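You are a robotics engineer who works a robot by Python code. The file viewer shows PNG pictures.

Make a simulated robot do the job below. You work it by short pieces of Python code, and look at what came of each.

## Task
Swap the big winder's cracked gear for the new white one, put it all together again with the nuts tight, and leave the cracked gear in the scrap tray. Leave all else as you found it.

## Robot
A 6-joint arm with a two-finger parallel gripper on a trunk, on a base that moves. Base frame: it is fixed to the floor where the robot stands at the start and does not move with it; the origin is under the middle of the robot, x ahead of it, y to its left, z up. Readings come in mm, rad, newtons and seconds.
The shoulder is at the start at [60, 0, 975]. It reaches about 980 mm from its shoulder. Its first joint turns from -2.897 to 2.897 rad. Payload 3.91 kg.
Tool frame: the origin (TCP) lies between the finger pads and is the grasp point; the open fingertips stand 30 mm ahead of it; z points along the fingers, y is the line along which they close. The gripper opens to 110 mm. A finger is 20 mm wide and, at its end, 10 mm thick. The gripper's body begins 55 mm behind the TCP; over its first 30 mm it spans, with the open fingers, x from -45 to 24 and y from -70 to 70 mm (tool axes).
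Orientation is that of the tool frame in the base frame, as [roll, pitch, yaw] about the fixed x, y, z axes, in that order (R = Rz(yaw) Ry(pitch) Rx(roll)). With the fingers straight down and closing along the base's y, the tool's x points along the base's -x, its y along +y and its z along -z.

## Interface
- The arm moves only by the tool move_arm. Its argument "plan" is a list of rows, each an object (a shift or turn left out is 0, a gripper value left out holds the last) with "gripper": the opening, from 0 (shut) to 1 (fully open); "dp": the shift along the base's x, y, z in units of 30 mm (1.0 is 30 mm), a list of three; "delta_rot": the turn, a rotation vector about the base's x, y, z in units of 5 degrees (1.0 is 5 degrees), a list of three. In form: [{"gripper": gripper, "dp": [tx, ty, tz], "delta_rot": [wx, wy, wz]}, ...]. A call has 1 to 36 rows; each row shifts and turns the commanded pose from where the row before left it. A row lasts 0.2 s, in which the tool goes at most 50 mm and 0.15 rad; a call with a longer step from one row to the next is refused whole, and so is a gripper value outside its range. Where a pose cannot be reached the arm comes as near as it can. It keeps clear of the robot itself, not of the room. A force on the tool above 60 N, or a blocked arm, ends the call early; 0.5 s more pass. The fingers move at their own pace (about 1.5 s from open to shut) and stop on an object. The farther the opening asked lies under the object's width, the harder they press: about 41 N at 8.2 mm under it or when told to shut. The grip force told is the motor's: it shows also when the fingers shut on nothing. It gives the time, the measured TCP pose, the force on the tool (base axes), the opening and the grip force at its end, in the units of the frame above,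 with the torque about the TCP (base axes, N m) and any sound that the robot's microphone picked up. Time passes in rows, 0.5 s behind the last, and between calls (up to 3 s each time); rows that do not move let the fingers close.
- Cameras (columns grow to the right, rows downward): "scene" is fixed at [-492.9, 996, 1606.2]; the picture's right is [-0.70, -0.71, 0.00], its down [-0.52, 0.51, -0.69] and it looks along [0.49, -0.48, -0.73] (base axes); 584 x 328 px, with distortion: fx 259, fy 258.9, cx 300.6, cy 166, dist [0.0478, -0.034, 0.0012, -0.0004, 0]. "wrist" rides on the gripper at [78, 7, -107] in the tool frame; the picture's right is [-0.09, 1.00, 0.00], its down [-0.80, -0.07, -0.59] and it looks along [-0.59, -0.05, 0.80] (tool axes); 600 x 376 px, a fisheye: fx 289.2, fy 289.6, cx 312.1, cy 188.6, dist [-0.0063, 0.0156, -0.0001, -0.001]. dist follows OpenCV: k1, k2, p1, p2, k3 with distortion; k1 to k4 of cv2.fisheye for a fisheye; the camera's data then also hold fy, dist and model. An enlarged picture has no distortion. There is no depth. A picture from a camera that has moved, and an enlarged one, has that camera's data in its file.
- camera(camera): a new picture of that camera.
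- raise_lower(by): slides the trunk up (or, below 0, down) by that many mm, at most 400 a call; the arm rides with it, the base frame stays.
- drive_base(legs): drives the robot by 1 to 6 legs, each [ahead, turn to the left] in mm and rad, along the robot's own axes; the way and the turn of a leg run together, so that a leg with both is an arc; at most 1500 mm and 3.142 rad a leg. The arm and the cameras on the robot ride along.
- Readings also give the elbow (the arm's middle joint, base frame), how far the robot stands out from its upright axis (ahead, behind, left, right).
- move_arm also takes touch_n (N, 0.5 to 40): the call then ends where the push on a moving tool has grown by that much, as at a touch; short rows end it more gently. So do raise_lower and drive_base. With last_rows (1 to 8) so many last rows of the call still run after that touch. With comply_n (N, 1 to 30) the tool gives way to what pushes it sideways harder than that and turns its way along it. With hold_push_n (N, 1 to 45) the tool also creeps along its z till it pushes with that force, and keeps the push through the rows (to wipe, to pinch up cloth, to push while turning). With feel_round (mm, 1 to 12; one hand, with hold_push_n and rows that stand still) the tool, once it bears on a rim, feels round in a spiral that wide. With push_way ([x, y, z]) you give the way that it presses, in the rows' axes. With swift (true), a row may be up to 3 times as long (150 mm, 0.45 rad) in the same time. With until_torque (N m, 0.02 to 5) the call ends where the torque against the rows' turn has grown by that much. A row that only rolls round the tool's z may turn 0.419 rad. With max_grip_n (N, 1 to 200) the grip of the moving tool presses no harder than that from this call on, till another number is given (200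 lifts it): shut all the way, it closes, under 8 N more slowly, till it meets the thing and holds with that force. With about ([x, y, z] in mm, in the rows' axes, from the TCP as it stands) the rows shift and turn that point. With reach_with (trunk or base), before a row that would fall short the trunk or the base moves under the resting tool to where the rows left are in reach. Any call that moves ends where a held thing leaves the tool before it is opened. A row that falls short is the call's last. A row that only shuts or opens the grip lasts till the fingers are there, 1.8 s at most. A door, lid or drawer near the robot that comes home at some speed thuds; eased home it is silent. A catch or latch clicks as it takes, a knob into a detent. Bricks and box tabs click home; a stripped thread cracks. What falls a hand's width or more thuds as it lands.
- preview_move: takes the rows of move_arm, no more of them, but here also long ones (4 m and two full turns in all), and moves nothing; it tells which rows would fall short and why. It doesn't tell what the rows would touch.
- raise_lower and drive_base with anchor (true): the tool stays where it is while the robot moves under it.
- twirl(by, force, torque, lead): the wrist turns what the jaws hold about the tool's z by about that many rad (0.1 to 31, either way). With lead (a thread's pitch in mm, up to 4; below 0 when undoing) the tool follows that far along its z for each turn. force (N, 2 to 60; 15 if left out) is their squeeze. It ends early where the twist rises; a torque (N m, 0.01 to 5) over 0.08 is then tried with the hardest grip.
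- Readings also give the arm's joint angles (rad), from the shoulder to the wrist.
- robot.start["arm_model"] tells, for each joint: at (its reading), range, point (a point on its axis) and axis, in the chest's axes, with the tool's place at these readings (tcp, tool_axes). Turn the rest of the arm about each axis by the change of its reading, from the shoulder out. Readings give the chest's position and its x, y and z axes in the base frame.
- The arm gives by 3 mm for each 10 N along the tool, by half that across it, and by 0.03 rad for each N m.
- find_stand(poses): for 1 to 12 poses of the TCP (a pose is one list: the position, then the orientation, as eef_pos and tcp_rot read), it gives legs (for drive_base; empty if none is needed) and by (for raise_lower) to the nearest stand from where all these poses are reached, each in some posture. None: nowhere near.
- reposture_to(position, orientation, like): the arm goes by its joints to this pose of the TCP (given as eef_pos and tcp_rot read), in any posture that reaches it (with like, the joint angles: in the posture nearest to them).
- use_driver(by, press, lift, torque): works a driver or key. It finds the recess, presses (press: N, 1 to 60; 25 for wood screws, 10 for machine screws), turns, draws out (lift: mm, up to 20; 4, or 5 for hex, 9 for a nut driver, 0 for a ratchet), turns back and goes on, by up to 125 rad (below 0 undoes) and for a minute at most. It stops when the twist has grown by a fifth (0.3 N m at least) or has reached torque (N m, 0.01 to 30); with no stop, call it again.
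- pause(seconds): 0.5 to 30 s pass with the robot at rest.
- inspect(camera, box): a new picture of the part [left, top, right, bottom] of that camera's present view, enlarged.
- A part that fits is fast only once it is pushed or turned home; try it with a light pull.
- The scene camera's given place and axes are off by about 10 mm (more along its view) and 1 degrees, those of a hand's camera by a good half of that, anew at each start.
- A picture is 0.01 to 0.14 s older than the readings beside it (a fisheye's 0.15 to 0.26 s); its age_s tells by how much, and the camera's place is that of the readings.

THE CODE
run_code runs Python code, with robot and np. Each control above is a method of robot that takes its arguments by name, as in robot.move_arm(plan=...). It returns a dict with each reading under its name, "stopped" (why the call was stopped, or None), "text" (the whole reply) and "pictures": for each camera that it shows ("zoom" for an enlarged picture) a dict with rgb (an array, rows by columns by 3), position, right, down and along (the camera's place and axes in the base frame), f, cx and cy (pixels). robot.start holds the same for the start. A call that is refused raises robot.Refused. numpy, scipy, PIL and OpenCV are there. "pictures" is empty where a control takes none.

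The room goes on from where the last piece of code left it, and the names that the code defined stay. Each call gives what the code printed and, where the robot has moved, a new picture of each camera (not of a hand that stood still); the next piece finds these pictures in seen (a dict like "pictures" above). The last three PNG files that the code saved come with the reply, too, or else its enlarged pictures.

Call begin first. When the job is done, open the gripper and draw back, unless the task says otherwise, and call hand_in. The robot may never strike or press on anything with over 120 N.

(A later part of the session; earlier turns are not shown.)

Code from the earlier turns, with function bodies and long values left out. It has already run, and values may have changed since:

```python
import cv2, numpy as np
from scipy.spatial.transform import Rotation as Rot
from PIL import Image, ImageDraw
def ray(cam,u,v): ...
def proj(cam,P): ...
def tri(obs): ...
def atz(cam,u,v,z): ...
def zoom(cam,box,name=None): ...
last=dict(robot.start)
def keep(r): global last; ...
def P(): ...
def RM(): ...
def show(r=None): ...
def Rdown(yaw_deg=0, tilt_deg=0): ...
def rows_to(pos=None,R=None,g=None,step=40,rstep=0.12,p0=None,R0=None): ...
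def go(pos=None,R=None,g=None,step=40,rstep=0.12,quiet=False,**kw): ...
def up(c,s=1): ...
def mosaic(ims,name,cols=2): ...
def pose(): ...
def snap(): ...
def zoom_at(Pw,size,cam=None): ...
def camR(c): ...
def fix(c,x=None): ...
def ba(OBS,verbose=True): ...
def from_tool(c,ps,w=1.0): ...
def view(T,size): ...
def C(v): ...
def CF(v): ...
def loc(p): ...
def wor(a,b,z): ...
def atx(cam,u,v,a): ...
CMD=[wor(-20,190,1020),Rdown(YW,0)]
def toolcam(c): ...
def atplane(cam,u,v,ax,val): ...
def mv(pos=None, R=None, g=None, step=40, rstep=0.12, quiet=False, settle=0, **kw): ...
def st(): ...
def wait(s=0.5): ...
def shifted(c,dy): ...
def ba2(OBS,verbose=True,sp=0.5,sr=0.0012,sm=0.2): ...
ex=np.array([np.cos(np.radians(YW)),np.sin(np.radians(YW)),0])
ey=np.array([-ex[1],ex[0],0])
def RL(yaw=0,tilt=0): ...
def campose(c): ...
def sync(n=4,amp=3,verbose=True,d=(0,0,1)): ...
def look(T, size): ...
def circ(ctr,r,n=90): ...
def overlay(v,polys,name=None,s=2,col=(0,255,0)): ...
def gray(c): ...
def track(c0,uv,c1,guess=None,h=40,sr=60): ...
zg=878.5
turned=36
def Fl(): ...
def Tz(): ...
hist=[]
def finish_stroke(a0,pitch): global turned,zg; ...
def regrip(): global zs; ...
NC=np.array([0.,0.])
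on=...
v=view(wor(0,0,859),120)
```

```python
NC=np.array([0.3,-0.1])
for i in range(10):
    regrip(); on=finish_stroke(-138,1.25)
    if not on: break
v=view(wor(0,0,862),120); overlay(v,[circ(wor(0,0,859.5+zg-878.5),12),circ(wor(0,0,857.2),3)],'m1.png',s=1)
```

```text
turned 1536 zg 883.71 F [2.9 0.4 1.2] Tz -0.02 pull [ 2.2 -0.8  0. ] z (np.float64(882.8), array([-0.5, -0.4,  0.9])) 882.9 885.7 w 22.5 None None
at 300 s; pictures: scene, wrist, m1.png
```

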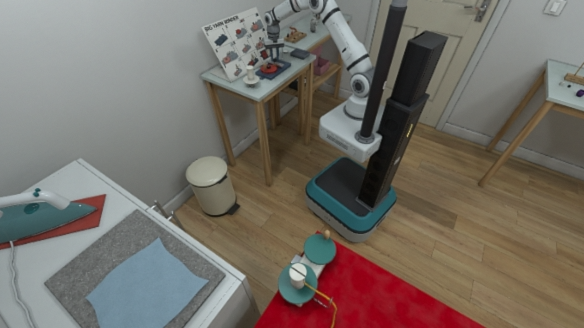

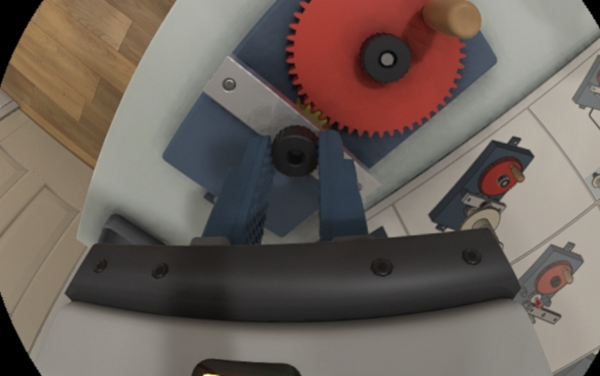

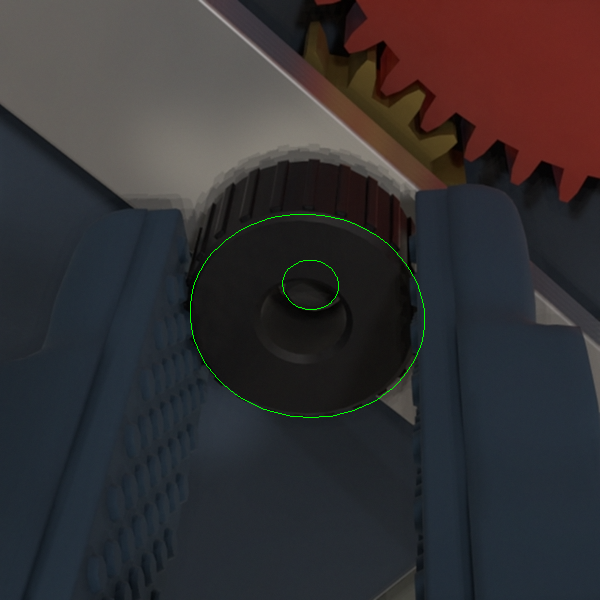

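```python
mv(wor(*NC,900),step=4,touch_n=6,settle=1)
if not last['stopped']:
    mv(wor(*NC,950),step=15,settle=1)
    mv(None,RL(0),settle=1)
    v=view(wor(0,0,880),200); Image.fromarray(v['zoom']['rgb']).save('m1.png'); nut_air=v
    mv(wor(-84,-100,950),step=25,settle=1)
    mv(wor(-84,-100,845),step=15,settle=2,touch_n=6)
```

```text
t 301.1 loc [  0.3  -1.5 899. ] cmd [  0.3  -0.1 900. ] rot [  0.2   -0.08 -42.12] F [0.8 0.5 0.2] T [ 0.02 -0.    0.01] w 22.5 gf 40.7 stop None
t 302.4 loc [  0.9   0.6 948.2] cmd [  0.3  -0.1 950. ] rot [  0.14  -0.05 -42.12] F [ 0.1  0.5 -0.2] T [0.03 0.01 0.  ] w 22.5 gf 41.3 stop None
t 304.5 loc [ -0.3  -0.5 948.9] cmd [  0.3  -0.1 950. ] rot [ 0.26  0.17 -0.29] F [-0.1  0.1 -0.2] T [-0.   -0.01 -0.01] w 22.5 gf 41.4 stop None
t 306.8 loc [-83.2 -99.9 947.5] cmd [ -84. -100.  950.] rot [ 0.26  0.17 -0.34] F [-0.3 -0.3  0.1] T [ 0.02 -0.02  0.  ] w 22.5 gf 41.2 stop None
t 311.5 loc [ -84.6 -100.5  844.1] cmd [ -84. -100.  845.] rot [ 0.26  0.17 -0.34] F [ 0.8  0.7 -0.5] T [-0.01 -0.02 -0.02] w 22.5 gf 40.9 stop None
at 312 s; pictures: scene, wrist, m1.png
```

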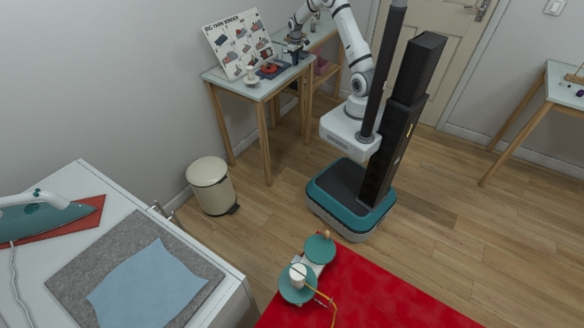

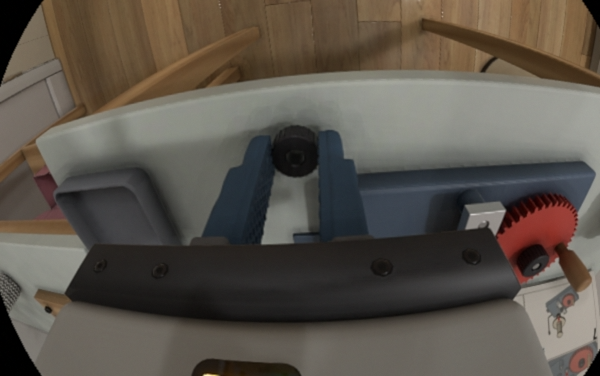

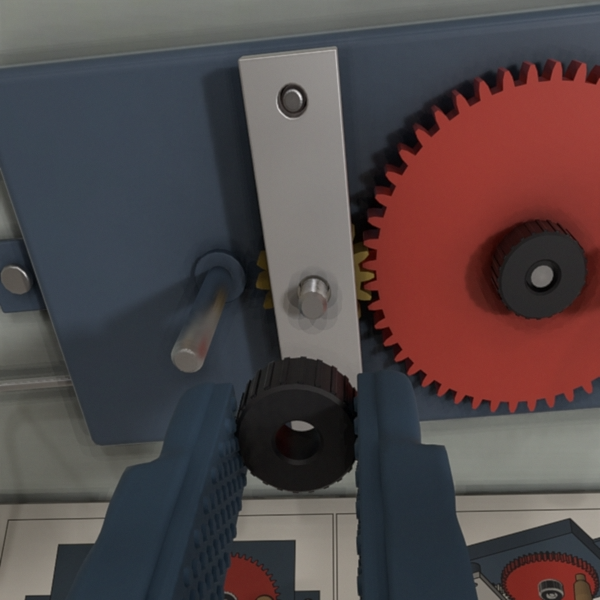

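```python
def lower(a,b,z0,zmin,thr=1.8,dz=1.2,R=None,pr=True):
    z=z0
    while z>zmin:
        z-=dz
        mv(wor(a,b,z),R,settle=3,quiet=True)
        F=Fl()
        if pr: print(round(z,1),loc(P()).round(1),F.round(1),last['wrist_torque'])
        if F[2]>thr or last['stopped']: return True
    return False
ok=lower(-84,-100,837,826)
if ok:
    nut_put=view(wor(-84,-100,813),120)
    mv(g=0.3,settle=3)
    mv(wor(-84,-100,930),step=15,settle=1)
    v=view(wor(-84,-100,813),120); overlay(v,[circ(wor(-84,-100,813.5),12)],'m1.png',s=1)
```

```text
835.8 [ -86.  -100.8  835.4] [ 0.5  0.4 -1.1] [-0.01, 0.02, 0.01]
834.6 [ -85.  -100.1  834.8] [ 0.2  0.7 -0.3] [0.0, 0.03, -0.01]
833.4 [ -85.  -100.1  834.7] [-2.   0.3  1.6] [-0.02, 0.0, 0.0]
832.2 [ -85.  -100.1  834.6] [-0.9  0.7  4.1] [0.0, 0.01, -0.01]
t 317.3 loc [ -84.6 -100.1  834.4] cmd [ -84.  -100.   832.2] rot [ 0.26  0.17 -0.34] F [-0.8  0.7  0.5] T [-0.03 -0.04  0.02] w 33.0 gf 0.0 stop None
t 319.2 loc [ -83.  -100.7  928.4] cmd [ -84. -100.  930.] rot [ 0.26  0.17 -0.34] F [ 0.2  0.4 -0.1] T [ 0.   -0.03  0.01] w 33.0 gf 0.1 stop None
at 320 s; pictures: scene, wrist, m1.png
```

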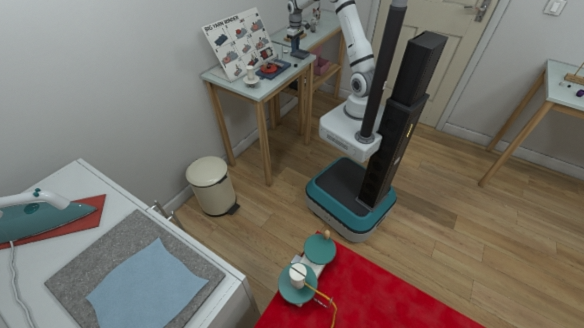

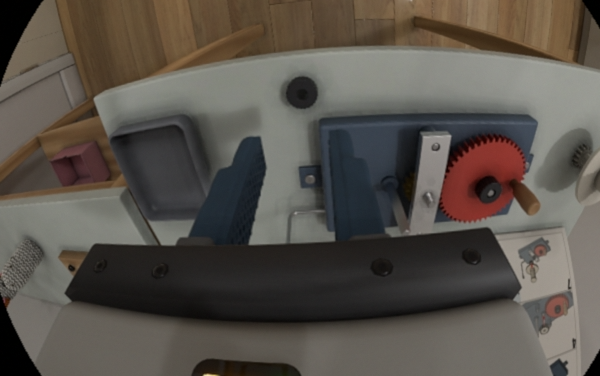

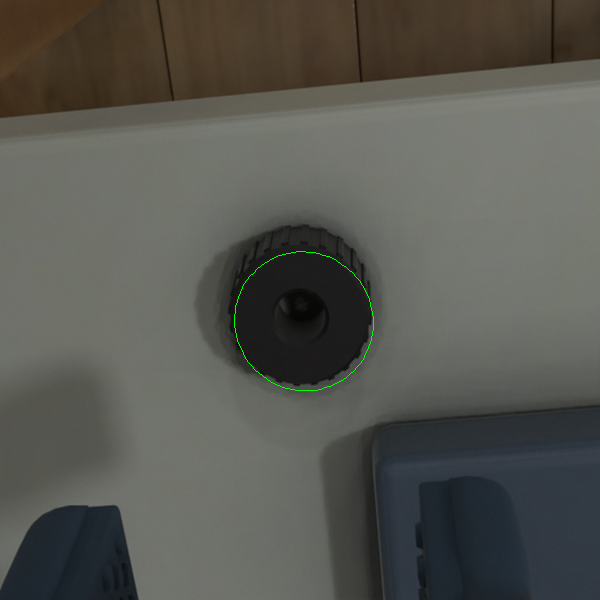

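```python
nut_table=v
mv(wor(-19,0,940),g=0.31,settle=1)
mv(wor(-19,0,925),settle=1); sync(4); mv(wor(-19,0,920),RL(0),settle=2)
mv(wor(-19,0,868),step=10,touch_n=5,settle=2)
v1_=view(wor(-19,0,846),260)
mv(g=0,settle=3); wait()
bar_seated=view(wor(-19,0,846),260)
mosaic([Image.fromarray(x['zoom']['rgb']) for x in (v1_,bar_seated)],'m1.png',2)
```

```text
t 320.8 loc [-21.9  -2.2 938.6] cmd [-19.   0. 940.] rot [ 0.15  0.23 -0.34] F [-0.8 -1.  -1.3] T [ 0.06 -0.   -0.01] w 34.0 gf 0.2 stop None
t 321.5 loc [-21.2  -1.1 923.9] cmd [-19.   0. 925.] rot [ 0.26  0.17 -0.29] F [ 0.3  0.3 -0.2] T [-0.02  0.02  0.01] w 34.0 gf 0.0 stop None
sync off [-1.29 -0.06 -1.54] sd [0.88 0.63 0.59] eef-cam [ 1.    0.03 -0.57] rot [ 0.24  0.22 -0.3 ] [0.04 0.02 0.03]
t 325.0 loc [-18.7  -0.8 921.2] cmd [-19.   0. 920.] rot [-0.15 -0.17  0.17] F [ 0.2  0.2 -0.3] T [ 0.02  0.02 -0.03] w 34.0 gf 0.1 stop None
t 327.7 loc [-18.   -0.5 867.8] cmd [-19.   0. 868.] rot [-0.15 -0.17  0.17] F [ 0.8 -0.8  0.3] T [-0.04 -0.01 -0.04] w 34.0 gf 0.0 stop None
t 329.6 loc [-18.4  -0.2 868.1] cmd [-19.   0. 868.] rot [-0.03 -0.17  0.06] F [ 0.2  0.6 -0.1] T [ 0.01  0.01 -0.01] w 22.9 gf 40.7 stop None
t 330.1 loc [-18.4  -0.2 868.1] cmd [-19.   0. 868.] rot [-0.03 -0.17  0.17] F [-0.3  0.1  1. ] T [-0.01  0.02  0.01] w 22.9 gf 41.1 stop None
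at 331 s; pictures: scene, wrist, m1.png
```

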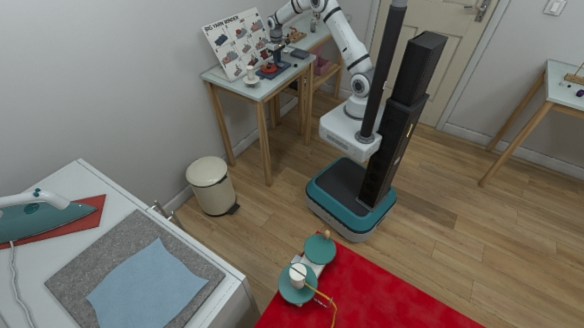

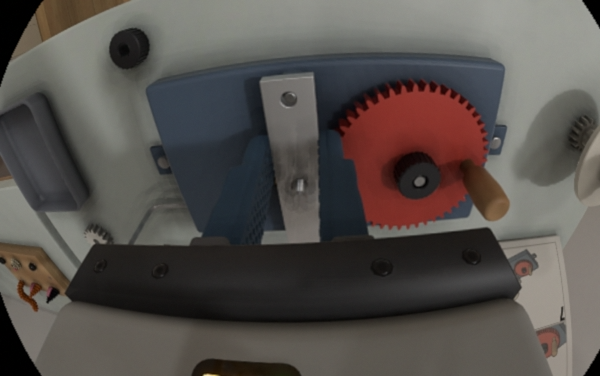

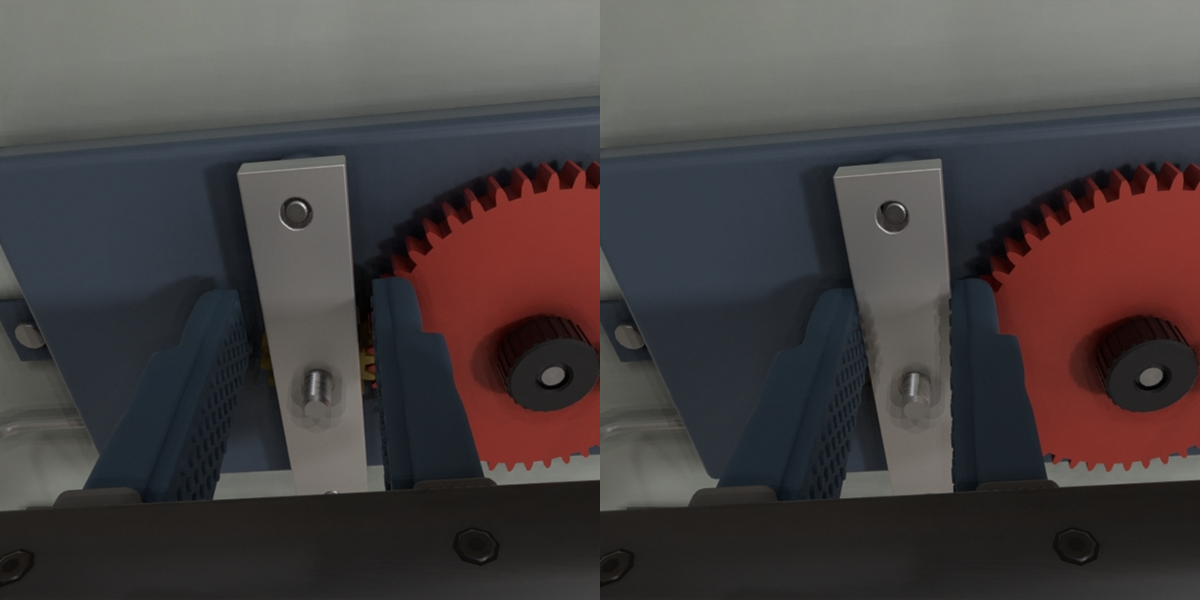

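```python
mv(wor(-19,0,876),step=2,touch_n=8,settle=2)
b1=view(wor(-19,0,846),260)
if not last['stopped'] and Fl()[2]>-5:
    mv(wor(-19,0,895),step=3,touch_n=8,settle=2); wait(1.0)
b2=view(wor(-19,0,860),260)
mosaic([Image.fromarray(x['zoom']['rgb']) for x in (b1,b2)],'m1.png',2)
mosaic([Image.fromarray(zoom('scene',[252,40,302,85])['rgb'])],'m2.png',1)
```

```text
t 332.0 loc [-17.6  -1.2 875.1] cmd [-19.   0. 876.] rot [-0.15 -0.17  0.17] F [ 0.1  0.3 -0.1] T [-0.   -0.01  0.  ] w 22.9 gf 40.9 stop None
t 334.6 loc [-17.9  -1.7 894.9] cmd [-19.   0. 895.] rot [-0.15 -0.17  0.17] F [ 0.7  0.3 -0.2] T [ 0.06 -0.    0.01] w 22.9 gf 41.3 stop None
t 335.6 loc [-18.   -1.7 894.9] cmd [-19.   0. 895.] rot [-0.15 -0.17  0.17] F [ 0.3 -0.5 -0.6] T [ 0.02  0.03 -0.05] w 22.9 gf 41.0 stop None
at 336 s; pictures: scene, wrist, m1.png, m2.png
```

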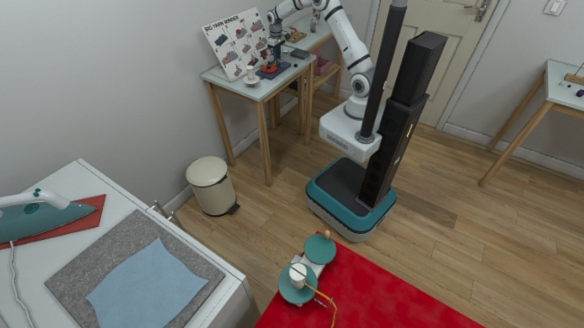

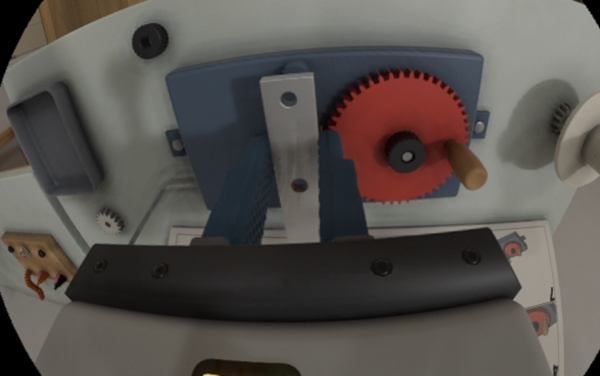

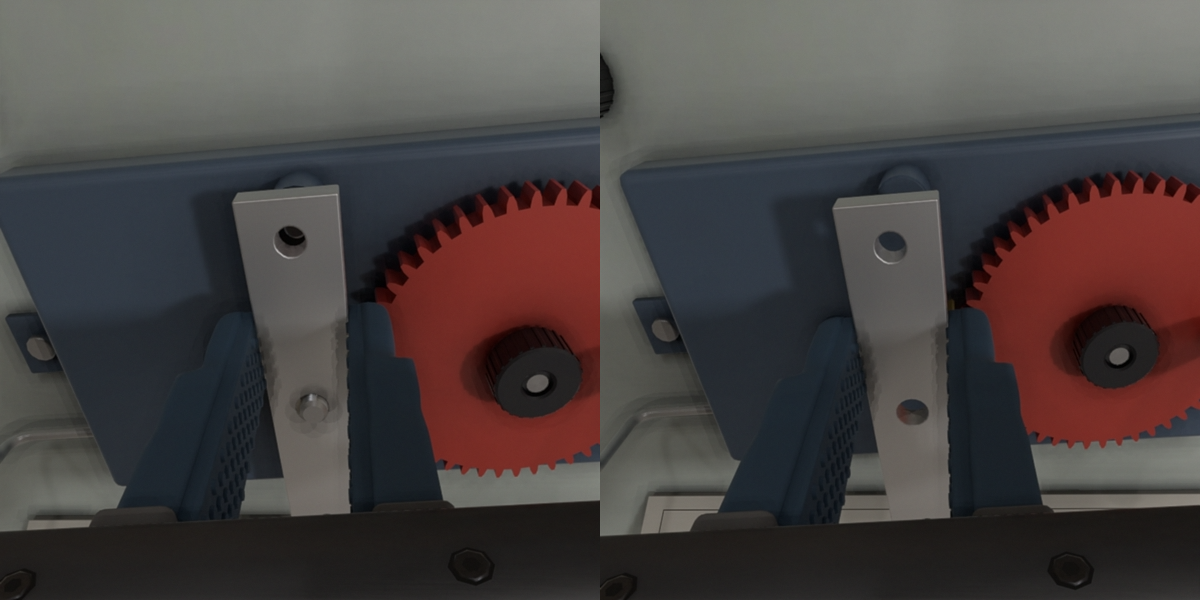

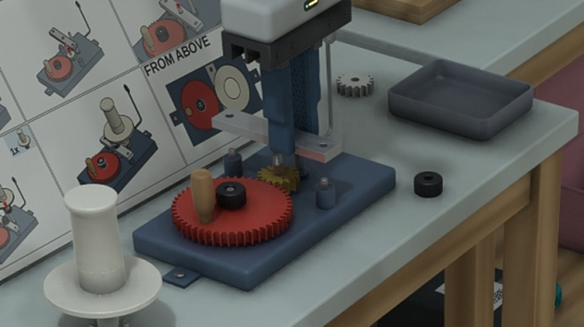

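```python
BARBOX=[215,55,385,225]
bar_ref=zoom('wrist',BARBOX)
mv(wor(-19,0,965),step=15,settle=1)
mv(wor(-54,-160,965),step=25,settle=1)
mv(wor(-54,-160,845),step=15,settle=2,touch_n=6)
ok=lower(-54,-160,835,824)
if ok:
    bar_put=zoom('wrist',BARBOX); print(loc(P()))
    mv(g=0.31,settle=3)
    bar_rel=zoom('wrist',BARBOX)
    mv(wor(-54,-160,960),step=15,settle=1)
    mosaic([Image.fromarray(x['rgb']) for x in (bar_ref,bar_put,bar_rel)],'m1.png',3)
```

```text
t 337.6 loc [-18.3  -1.2 965.1] cmd [-19.   0. 965.] rot [-0.03 -0.17  0.17] F [ 0.5 -0.3 -0.7] T [-0.02  0.    0.03] w 22.9 gf 41.0 stop None
t 339.4 loc [ -54.  -158.9  966.3] cmd [ -54. -160.  965.] rot [-0.15 -0.17  0.17] F [-0.9  0.5 -0.1] T [ 0.    0.   -0.01] w 22.9 gf 40.8 stop None
t 344.8 loc [ -53.1 -160.7  845.7] cmd [ -54. -160.  845.] rot [-0.15 -0.17  0.17] F [ 1.1  0.1 -0.3] T [0.02 0.02 0.02] w 22.9 gf 41.1 stop None
833.8 [ -51.9 -159.9  833.8] [-0.6 -0.8  0.1] [0.02, 0.03, 0.03]
832.6 [ -54.  -161.   833.2] [0.6 0.2 0. ] [-0.06, 0.02, -0.02]
831.4 [ -54.9 -160.2  830.6] [-0.4 -0.5 -0.4] [0.02, -0.01, 0.0]
830.2 [ -54.8 -160.2  830.6] [0.8 0.1 2.2] [-0.01, 0.06, 0.03]
[ -54.828 -160.217  830.6  ]
t 349.8 loc [ -53.5 -160.   830.7] cmd [ -54.  -160.   830.2] rot [-0.03 -0.17  0.17] F [ 0.3 -0.2  0.4] T [ 0.03 -0.03 -0.03] w 33.9 gf 0.1 stop None
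t 352.1 loc [ -54.3 -159.6  959.1] cmd [ -54. -160.  960.] rot [-0.03 -0.17  0.17] F [ 0.2 -0.5 -0.7] T [ 0.02  0.01 -0.02] w 33.9 gf 0.0 stop None
at 352 s; pictures: scene, wrist, m1.png
```

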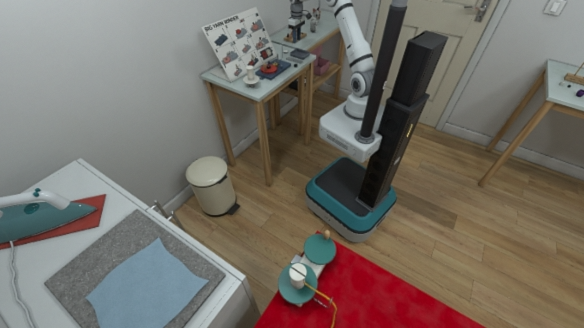

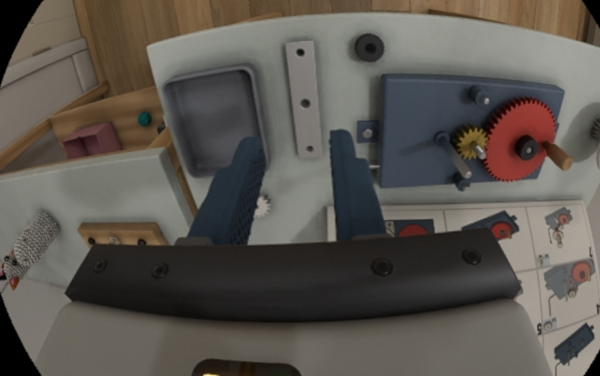

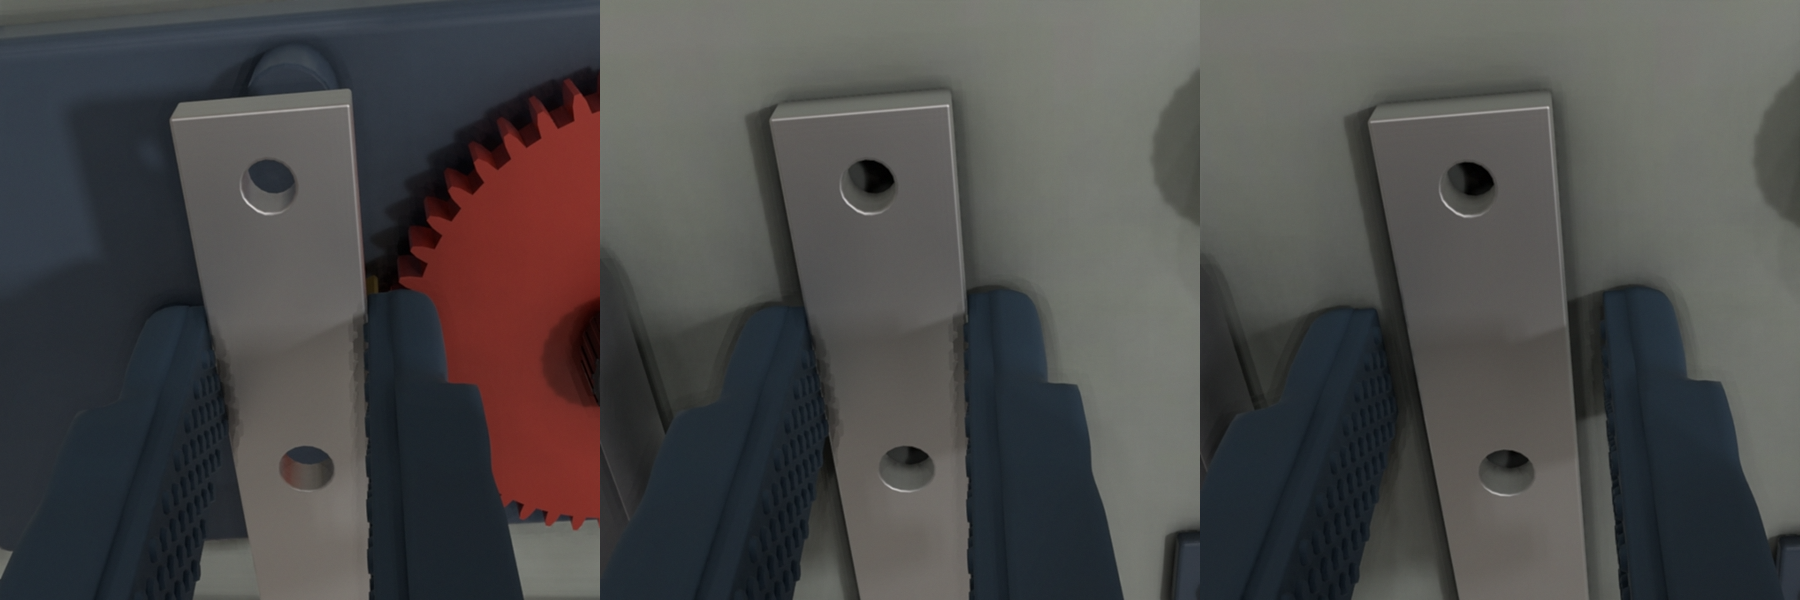

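```python
mv(wor(50,-225,960),g=0.6,settle=1)
mv(wor(70,-225,920),settle=1)
g1=view(wor(75,-226,810),70)
mv(wor(70,-225,970),settle=1)
mv(wor(10,0,970),settle=1)
mv(wor(25,0,930),settle=1)
y1=view(wor(0,0,836),90)
y1w=view(wor(0,20,836),220)
mv(wor(0,-15,930),RL(-90),settle=1)
y2=view(wor(0,0,836),90)
mosaic([Image.fromarray(x['zoom']['rgb']) for x in (g1,y1,y1w,y2)],'m1.png',2)
```

```text
t 353.6 loc [  37.1 -216.4  960.1] cmd [  50. -225.  960.] rot [-0.03 -0.06  0.17] F [-0.2 -0.3  0.6] T [-0.01  0.01  0.02] w 65.9 gf 0.1 stop None
t 354.2 loc [  41.6 -215.9  949.1] cmd [  70. -225.  920.] rot [-0.03 -0.17  0.17] F [-1.   0.1 -0.1] T [-0.01  0.02 -0.02] w 65.9 gf 0.0 stop None
t 355.3 loc [  40.7 -214.3  957.2] cmd [  70. -225.  970.] rot [-0.03 -0.17  0.17] F [-0.7  0.2  0.2] T [-0.02  0.04  0.  ] w 65.9 gf 0.1 stop None
t 357.2 loc [-20.   10.5 955.8] cmd [ 10.   0. 970.] rot [-0.15 -0.17  0.17] F [0.  0.1 0.2] T [ 0.02  0.04 -0.02] w 65.9 gf 0.1 stop None
t 358.3 loc [ -4.5  10.6 916.8] cmd [ 25.  -0. 930.] rot [-0.03 -0.17  0.17] F [-0.1  0.2 -0.6] T [-0.01  0.    0.01] w 65.9 gf 0.0 stop None
t 362.5 loc [-29.9  -6.2 916.3] cmd [  0. -15. 930.] rot [ -0.12   0.12 -90.08] F [-0.3  0.2  0.8] T [ 0.02  0.01 -0.01] w 65.9 gf 0.0 stop None
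at 363 s; pictures: scene, wrist, m1.png
```

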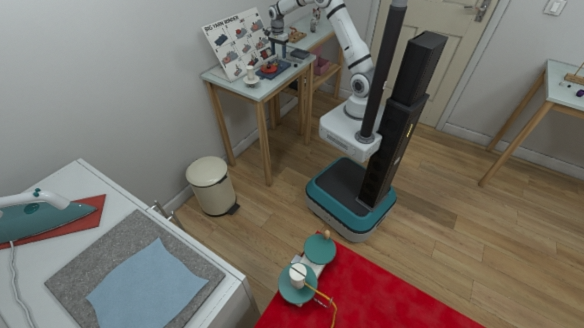

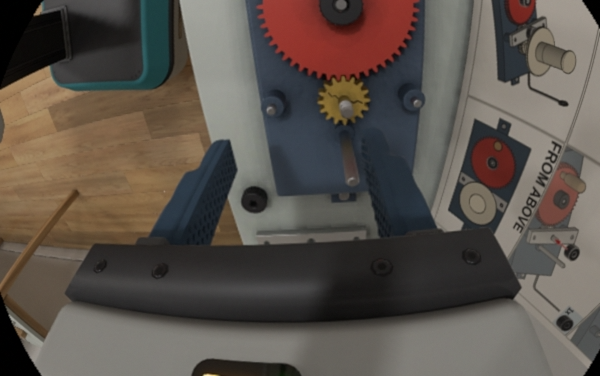

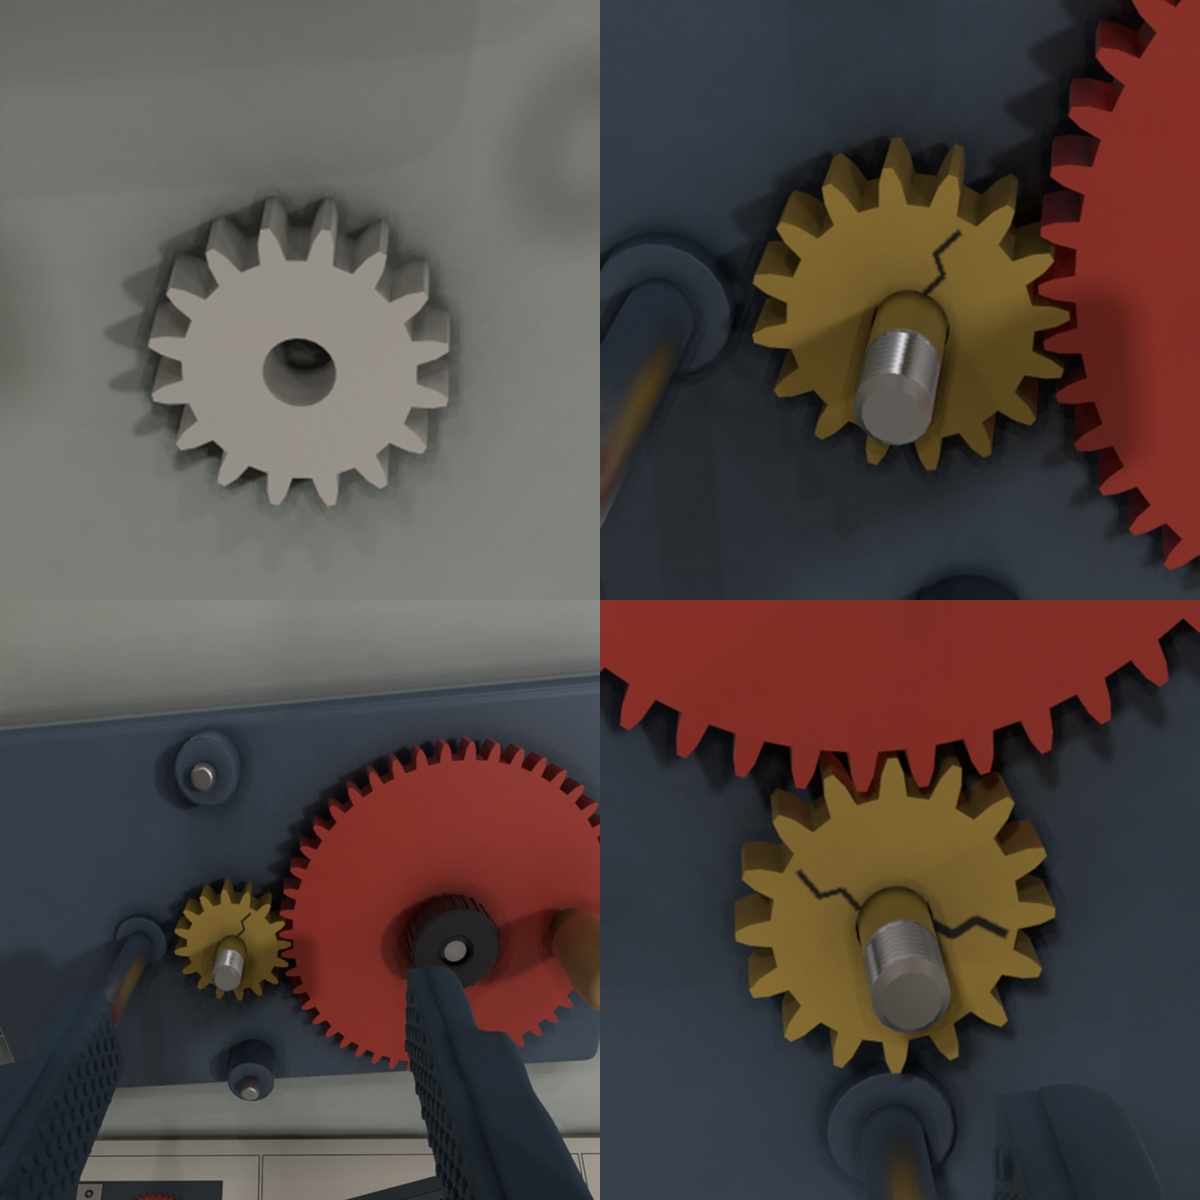

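```python
_mv=mv
def mv(*a,guard=5,**k):
    r=_mv(*a,**k)
    e=np.linalg.norm(P()-CMD[0])
    if e>guard and np.linalg.norm(last['contact_force'])<5:
        print('OFF by',e,last['text']); CMD[0],CMD[1]=P().copy(),RM().copy(); raise RuntimeError('fell short')
    return r
CMD[0],CMD[1]=P().copy(),RM().copy()
mv(CMD[0]+[0,0,25],settle=2)
mv(wor(0,0,940),RL(-90),g=0.42,settle=2); sync(4); mv(wor(0,0,935),RL(-90),settle=2)
def phase(c,pts,z,N):
    Q=np.array([loc(atz(c,u,w,z))[:2] for u,w in pts])
    A=np.c_[2*Q,np.ones(len(Q))]; sol=np.linalg.lstsq(A,(Q**2).sum(1),rcond=None)[0]; ctr=sol[:2]; r=np.sqrt(sol[2]+ctr@ctr)
    ang=np.arctan2(*(Q-ctr).T[::-1]); ph=np.degrees(np.angle(np.exp(1j*N*ang).mean()))/N
    return ctr,r,ph,abs(np.exp(1j*N*ang).mean())
print('white',phase(C(g1),[(268,229),(326,230),(381,254),(424,294),(448,347),(447,402),(425,450),(384,487),(332,505),(277,504),(224,484),(180,446),(153,397),(150,342),(169,290),(210,250)],810,16))
print('yellow',phase(C(y2),[(290,186),(233,198),(181,227),(147,277),(140,334),(152,388),(189,433),(240,463),(298,472),(354,457),(404,422),(440,372),(454,311),(443,256),(406,208),(351,181)],836,16))
print('yellow',phase(C(y1),[(292,169),(234,185),(186,224),(158,281),(155,339),(178,392),(219,437),(273,463),(331,469),(386,455),(436,421),(465,369),(469,316),(449,254),(410,205),(354,174)],836,16))
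```

```text
t 363.7 loc [-30.6  -7.3 940.8] cmd [-30.2  -6.5 941.5] rot [ -0.21   0.3  -89.79] F [-0.5 -0.8  0.1] T [ 0.02  0.01 -0.01] w 65.9 gf 0.1 stop None
t 364.6 loc [  0.8   1.4 939.3] cmd [  0.   0. 940.] rot [ -0.25   0.16 -89.85] F [-0.  -0.2 -0.3] T [-0.01 -0.02  0.  ] w 46.0 gf 0.0 stop None
sync off [ 1.21  0.93 -0.3 ] sd [0.64 0.45 0.78] eef-cam [-0.77 -0.27  0.1 ] rot [-0.07  0.25  0.22] [0.06 0.06 0.05]
t 368.6 loc [ -0.6   0.3 934.5] cmd [  0.   0. 935.] rot [  0.07  -0.16 -90.14] F [ 0.3  0.3 -0.5] T [-0.   -0.01  0.02] w 46.0 gf 0.1 stop None
white (array([  82.111, -228.399]), np.float64(17.543528139429895), np.float64(6.089413789469553), np.float64(0.9905189003338638))
yellow (array([ 0.013, -1.589]), np.float64(16.682847452855512), np.float64(0.05286182820485607), np.float64(0.8172889444877425))
yellow (array([ 0.576, -0.275]), np.float64(17.37132273094043), np.float64(-0.03577597149092239), np.float64(0.9552137412566152))
at 369 s; pictures: scene, wrist
```

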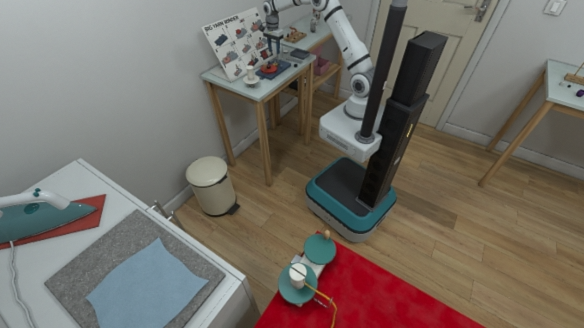

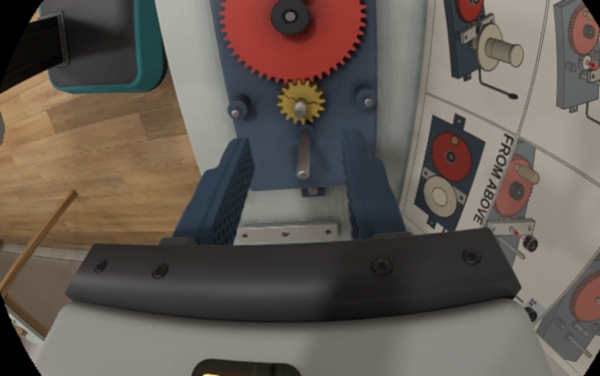

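```python
GY=-90+11.25
mv(wor(0,0,900),RL(GY),g=0.40,settle=1)
mv(wor(0,0,857),step=8,touch_n=5,settle=2)
a_=view(wor(0,0,836),170)
if not last['stopped']:
    mv(g=0,settle=3,max_grip_n=25); wait()
yel_seated=view(wor(0,0,836),170)
GBOX=[235,90,355,210]; yel_ref=zoom('wrist',GBOX)
mosaic([Image.fromarray(x['zoom']['rgb']) for x in (a_,yel_seated)],'m1.png',2)
```

```text
t 369.8 loc [ -0.3   0.4 900.5] cmd [  0.   0. 900.] rot [ -0.    -0.16 -78.62] F [-0.9 -0.2  0.4] T [0.   0.   0.03] w 43.6 gf 0.0 stop None
t 372.1 loc [  0.3  -0.3 858.4] cmd [  0.   0. 857.] rot [ -0.    -0.16 -78.62] F [ 0.8  0.1 -0.1] T [-0.02  0.    0.  ] w 43.6 gf 0.0 stop None
t 374.0 loc [  0.1   0.4 856.8] cmd [  0.   0. 857.] rot [ -0.05  -0.12 -78.62] F [-0.8  0.4  1.8] T [-0.01  0.01  0.  ] w 33.6 gf 24.1 stop None
t 374.5 loc [  0.1   0.4 856.8] cmd [  0.   0. 857.] rot [ -0.05  -0.12 -78.62] F [ 0.1 -0.6  0.7] T [0.   0.01 0.  ] w 33.6 gf 24.3 stop None
at 375 s; pictures: scene, wrist, m1.png
```

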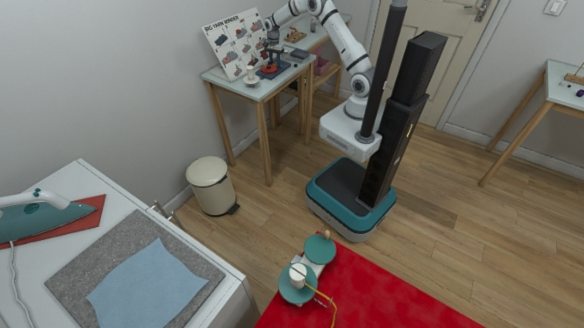

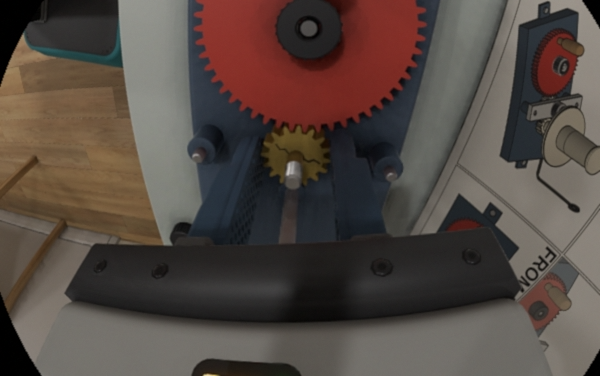

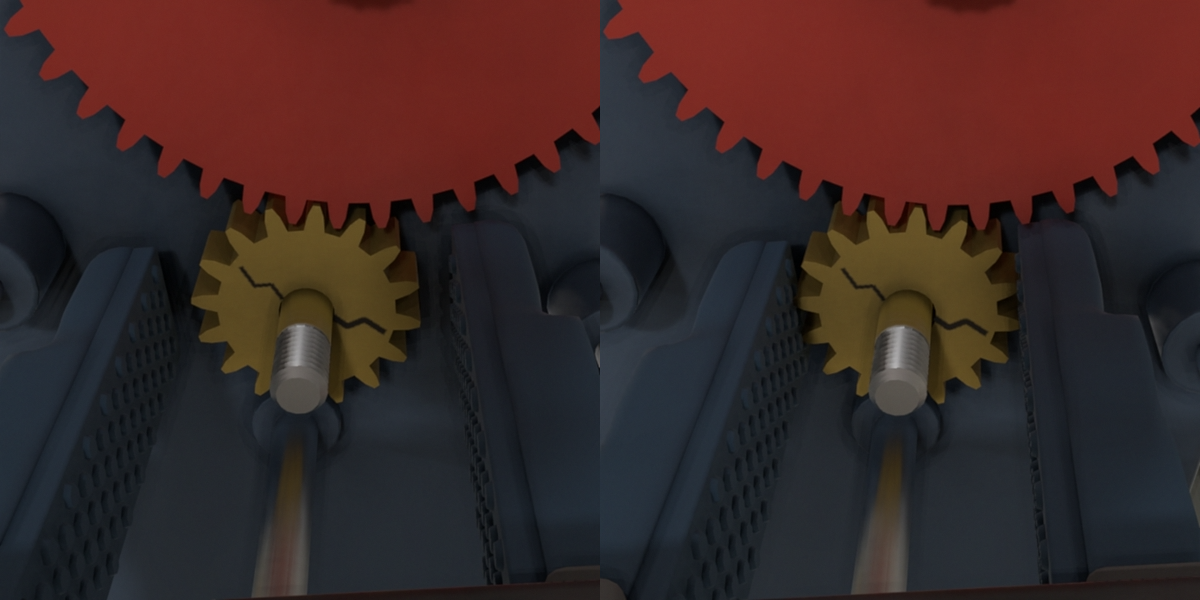

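```python
mv(wor(0,0,895),step=3,touch_n=7,settle=2)
yel_above=zoom('wrist',GBOX); yel_above_pose=pose()
if not last['stopped']:
    mv(wor(0,0,965),step=15,settle=1)
    mv(None,RL(0),settle=1)
    rows=rows_to(wor(-30,-243,965),None,None,40,0.12,CMD[0],CMD[1])+rows_to(wor(-30,-243,832),None,None,40,0.12,wor(-30,-243,965),CMD[1])
    print(robot.preview_move(plan=rows)['text'])
mosaic([Image.fromarray(x['rgb']) for x in (yel_ref,yel_above)],'m1.png',2)
```

```text
t 378.2 loc [ -0.1  -0.2 894.6] cmd [  0.   0. 895.] rot [ -0.    -0.16 -78.62] F [-0.4 -0.4 -0.1] T [-0.    0.04 -0.02] w 33.6 gf 24.3 stop None
t 379.7 loc [ -0.3  -0.2 966.4] cmd [  0.   0. 965.] rot [ -0.05  -0.12 -78.62] F [-0.2 -0.2  0. ] T [ 0.02  0.02 -0.01] w 33.6 gf 24.3 stop None
t 382.6 loc [ -0.2   0.9 965.5] cmd [  0.   0. 965.] rot [ 0.03  0.06 -0.06] F [ 0.3 -0.3 -0.3] T [-0.01  0.01  0.02] w 33.6 gf 23.6 stop None
every row is in reach
at 383 s; pictures: scene, wrist, m1.png
```

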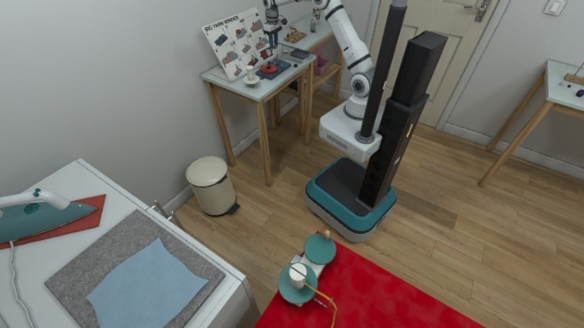

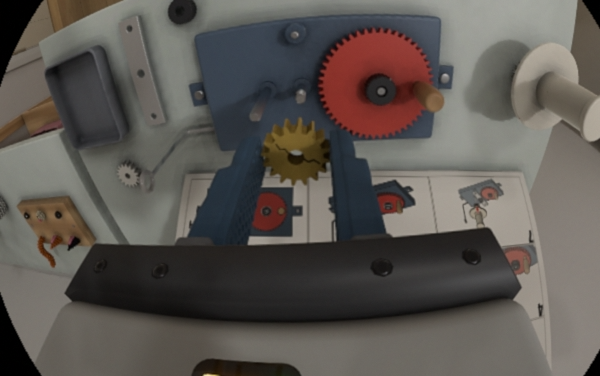

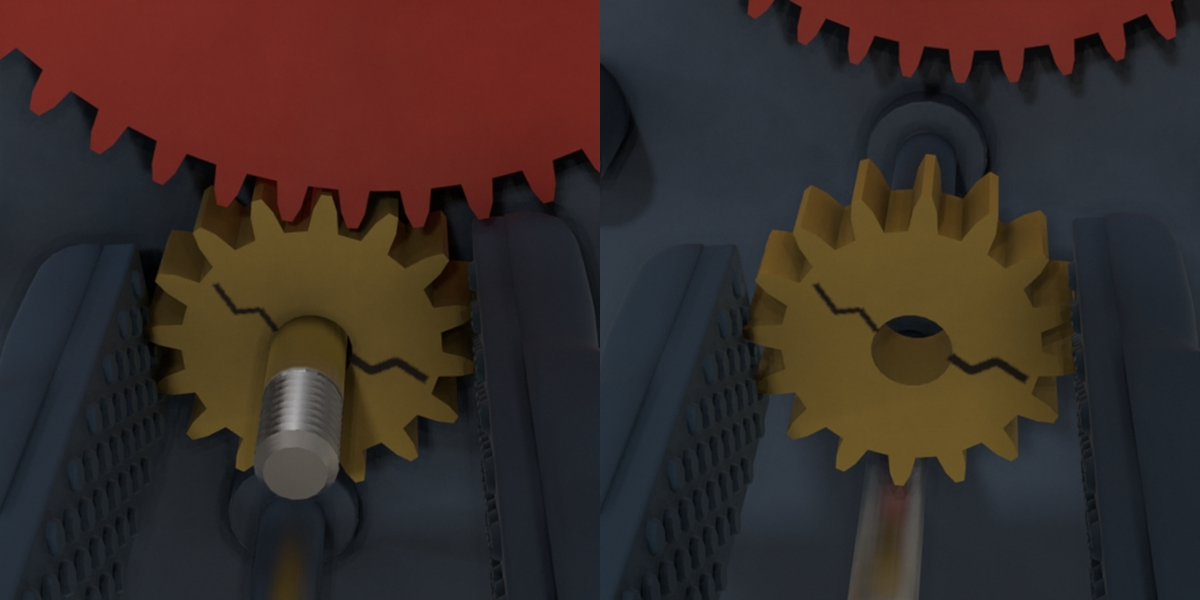

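```python
mv(wor(-28,-243,965),step=25,settle=1)
mv(wor(-28,-243,880),step=15,settle=2)
v=view(wor(-28,-243,815),280)
overlay(v,[circ(wor(-28,-243,803),18),[wor(-38,-275,826),wor(-18,-275,826)],[wor(-38,-211,826),wor(-18,-211,826)]],'m1.png',s=1)
```

```text
t 385.2 loc [ -30.6 -242.8  963.5] cmd [ -28. -243.  965.] rot [ 0.03  0.06 -0.17] F [ 0.4  0.  -0.8] T [-0.02  0.02 -0.02] w 33.6 gf 24.2 stop None
t 387.0 loc [ -28.3 -243.2  879.2] cmd [ -28. -243.  880.] rot [ 0.03  0.06 -0.17] F [0.9 0.2 1. ] T [ 0.03 -0.05  0.01] w 33.6 gf 24.1 stop None
at 387 s; pictures: scene, wrist, m1.png
```

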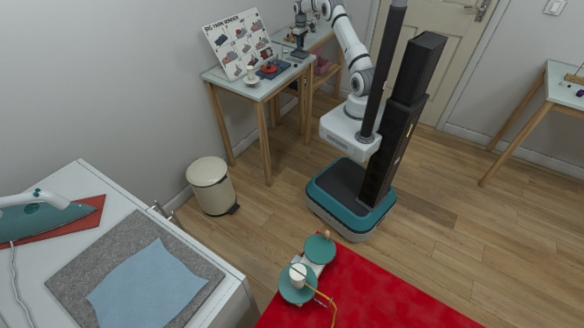

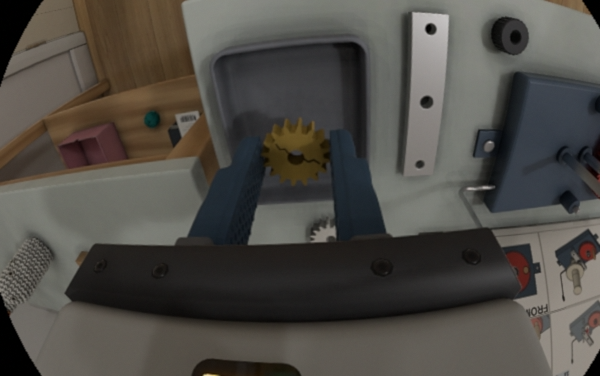

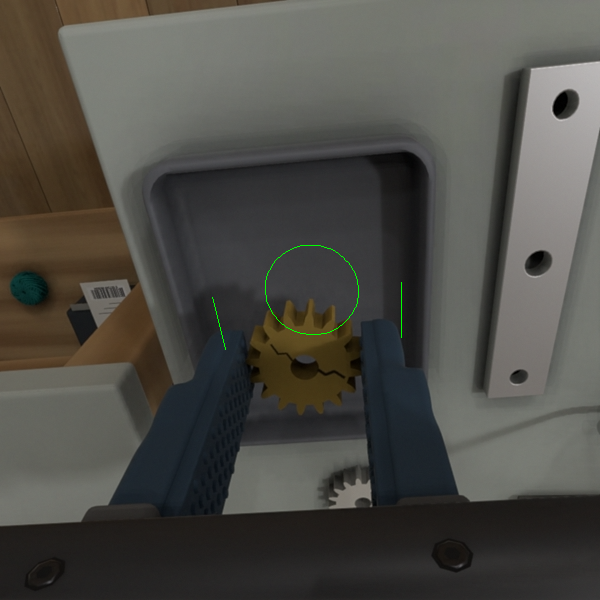

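```python
mv(wor(-28,-245,842),step=8,settle=2,touch_n=4)
ok=lower(-28,-245,839,826)
if ok:
    mv(g=0.38,settle=3)
    mv(wor(-28,-245,965),step=15,settle=1)
    v=view(wor(0,-240,810),200); Image.fromarray(v['zoom']['rgb']).save('m1.png')
    e=Rot.from_matrix(RL(0)).as_euler('xyz').tolist()
    print(robot.find_stand(poses=[wor(82,-228,970).tolist()+e,wor(82,-228,830).tolist()+e,wor(0,0,1030).tolist()+e,wor(-10,235,1030).tolist()+e])['text'])
    print(last['text'])
```

```text
t 389.5 loc [ -29.2 -246.5  841.4] cmd [ -28. -245.  842.] rot [ 0.03  0.06 -0.17] F [-0.3  0.3 -0.2] T [-0.    0.03 -0.02] w 33.6 gf 23.9 stop None
837.8 [ -29.3 -245.8  837. ] [-0.6  0.1 -0.3] [-0.04, 0.02, 0.0]
836.6 [ -29.2 -245.8  836.9] [-0.6  1.2  2.6] [-0.02, 0.01, 0.03]
t 392.5 loc [ -27.1 -245.1  836.1] cmd [ -28.  -245.   836.6] rot [-0.09  0.   -0.17] F [ 0.6 -0.4 -0.5] T [-0.01  0.   -0.02] w 41.7 gf 0.0 stop None
t 394.8 loc [ -27.8 -244.6  964.2] cmd [ -28. -245.  965.] rot [-0.09  0.   -0.17] F [-0.2 -0.2  0.3] T [-0.01  0.   -0.03] w 41.7 gf 0.0 stop None
legs: [[225.0, 0.0]]
by: 0.0
t: 395.3
eef_pos: [723.4, -244.6, 964.3]
tcp_rot: [-3.14, 0.0, -2.936]
contact_force: [-0.5, 0.4, -0.1]
mean force: [-0.43, 0.18, -0.36]
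wrist_torque: [-0.01, -0.01, -0.03]
grip_width: 41.7
gripper_force: 0.1
joint angles: [0.354, 0.895, 0.0, 0.845, 0.002, 1.4, -0.56]
elbow: [376.5, -116.1, 1196.8]
trunk travel left (down, up): [-400.0, 210.0]
robot x, y, heading: [0.7, 3.9, 0.005]
stands out: [773.0, 260.0, 263.0, 305.0]
chest position: [1.5, -1.0, 974.3]
chest axes: [[1.0, 0.0, -0.0002], [0.0, 1.0, 0.0], [0.0002, 0.0, 1.0]]
at 395 s; pictures: scene, wrist, m1.png
```

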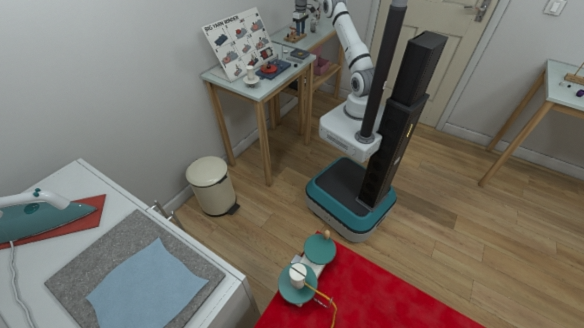

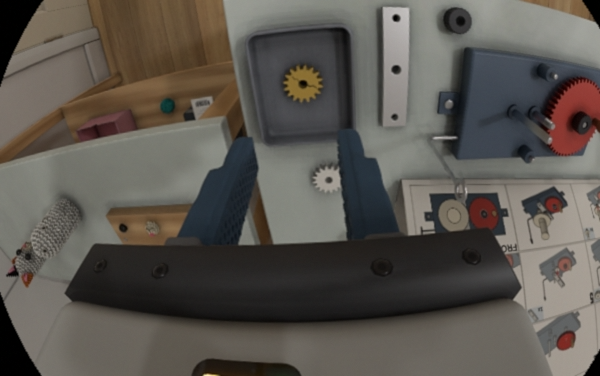

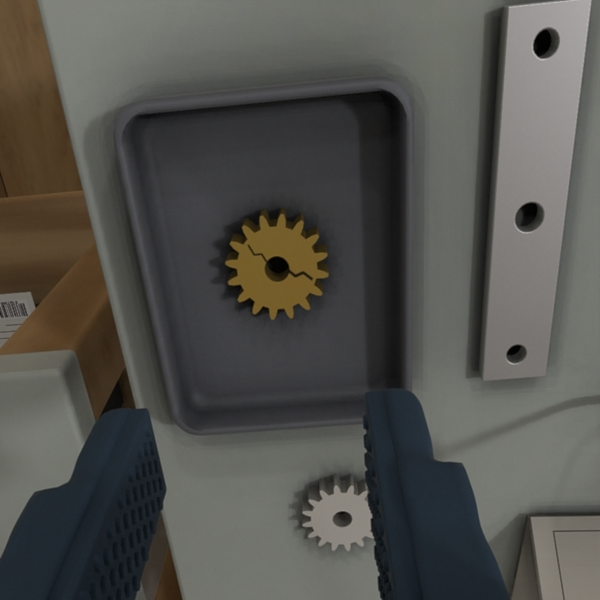

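```python
mv(wor(-40,-230,1000),settle=1)
r=keep(robot.drive_base(legs=[[110,0]],anchor=True)); print(r['text'])
CMD[0],CMD[1]=P().copy(),RM().copy()
mv(wor(-40,-230,990),RL(0),g=0.6,settle=2); sync(4)
rows=rows_to(wor(82,-228,970),None,None,40,0.12,CMD[0],CMD[1])+rows_to(wor(82,-228,830),None,None,40,0.12,wor(82,-228,970),CMD[1])
print(robot.preview_move(plan=rows)['text'])
```

```text
t 396.6 loc [ -40.4 -230.3 1001.4] cmd [ -40. -230. 1000.] rot [-0.09  0.   -0.17] F [-0.6 -0.5 -0.4] T [-0.01  0.02  0.01] w 41.7 gf 0.1 stop None
t: 399.4
eef_pos: [707.5, -233.3, 1000.3]
tcp_rot: [-3.14, 0.0, -2.936]
contact_force: [-0.7, -0.1, 0.8]
wrist_torque: [-0.01, -0.01, 0.0]
grip_width: 41.7
gripper_force: 0.0
joint angles: [0.41, 0.51, 0.0, 1.436, 0.002, 1.194, -0.618]
elbow: [376.4, -90.0, 1306.0]
trunk travel left (down, up): [-400.0, 210.0]
robot x, y, heading: [110.2, -0.3, 0.003]
stands out: [649.0, 260.0, 263.0, 294.0]
chest position: [110.1, -1.2, 975.4]
chest axes: [[1.0, 0.0, 0.0001], [0.0, 1.0, 0.0001], [-0.0001, -0.0001, 1.0]]
t 400.0 loc [ -38.7 -230.   991.4] cmd [ -40. -230.  990.] rot [-0.09  0.   -0.17] F [0.6 0.5 0.3] T [-0.   -0.02  0.01] w 65.7 gf 0.0 stop None
sync off [-0.19 -0.45  0.45] sd [0.42 0.85 0.83] eef-cam [0.07 0.01 0.05] rot [ 0.   -0.04 -0.17] [0.1  0.04 0.03]
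every row is in reach
at 403 s; pictures: scene, wrist
```

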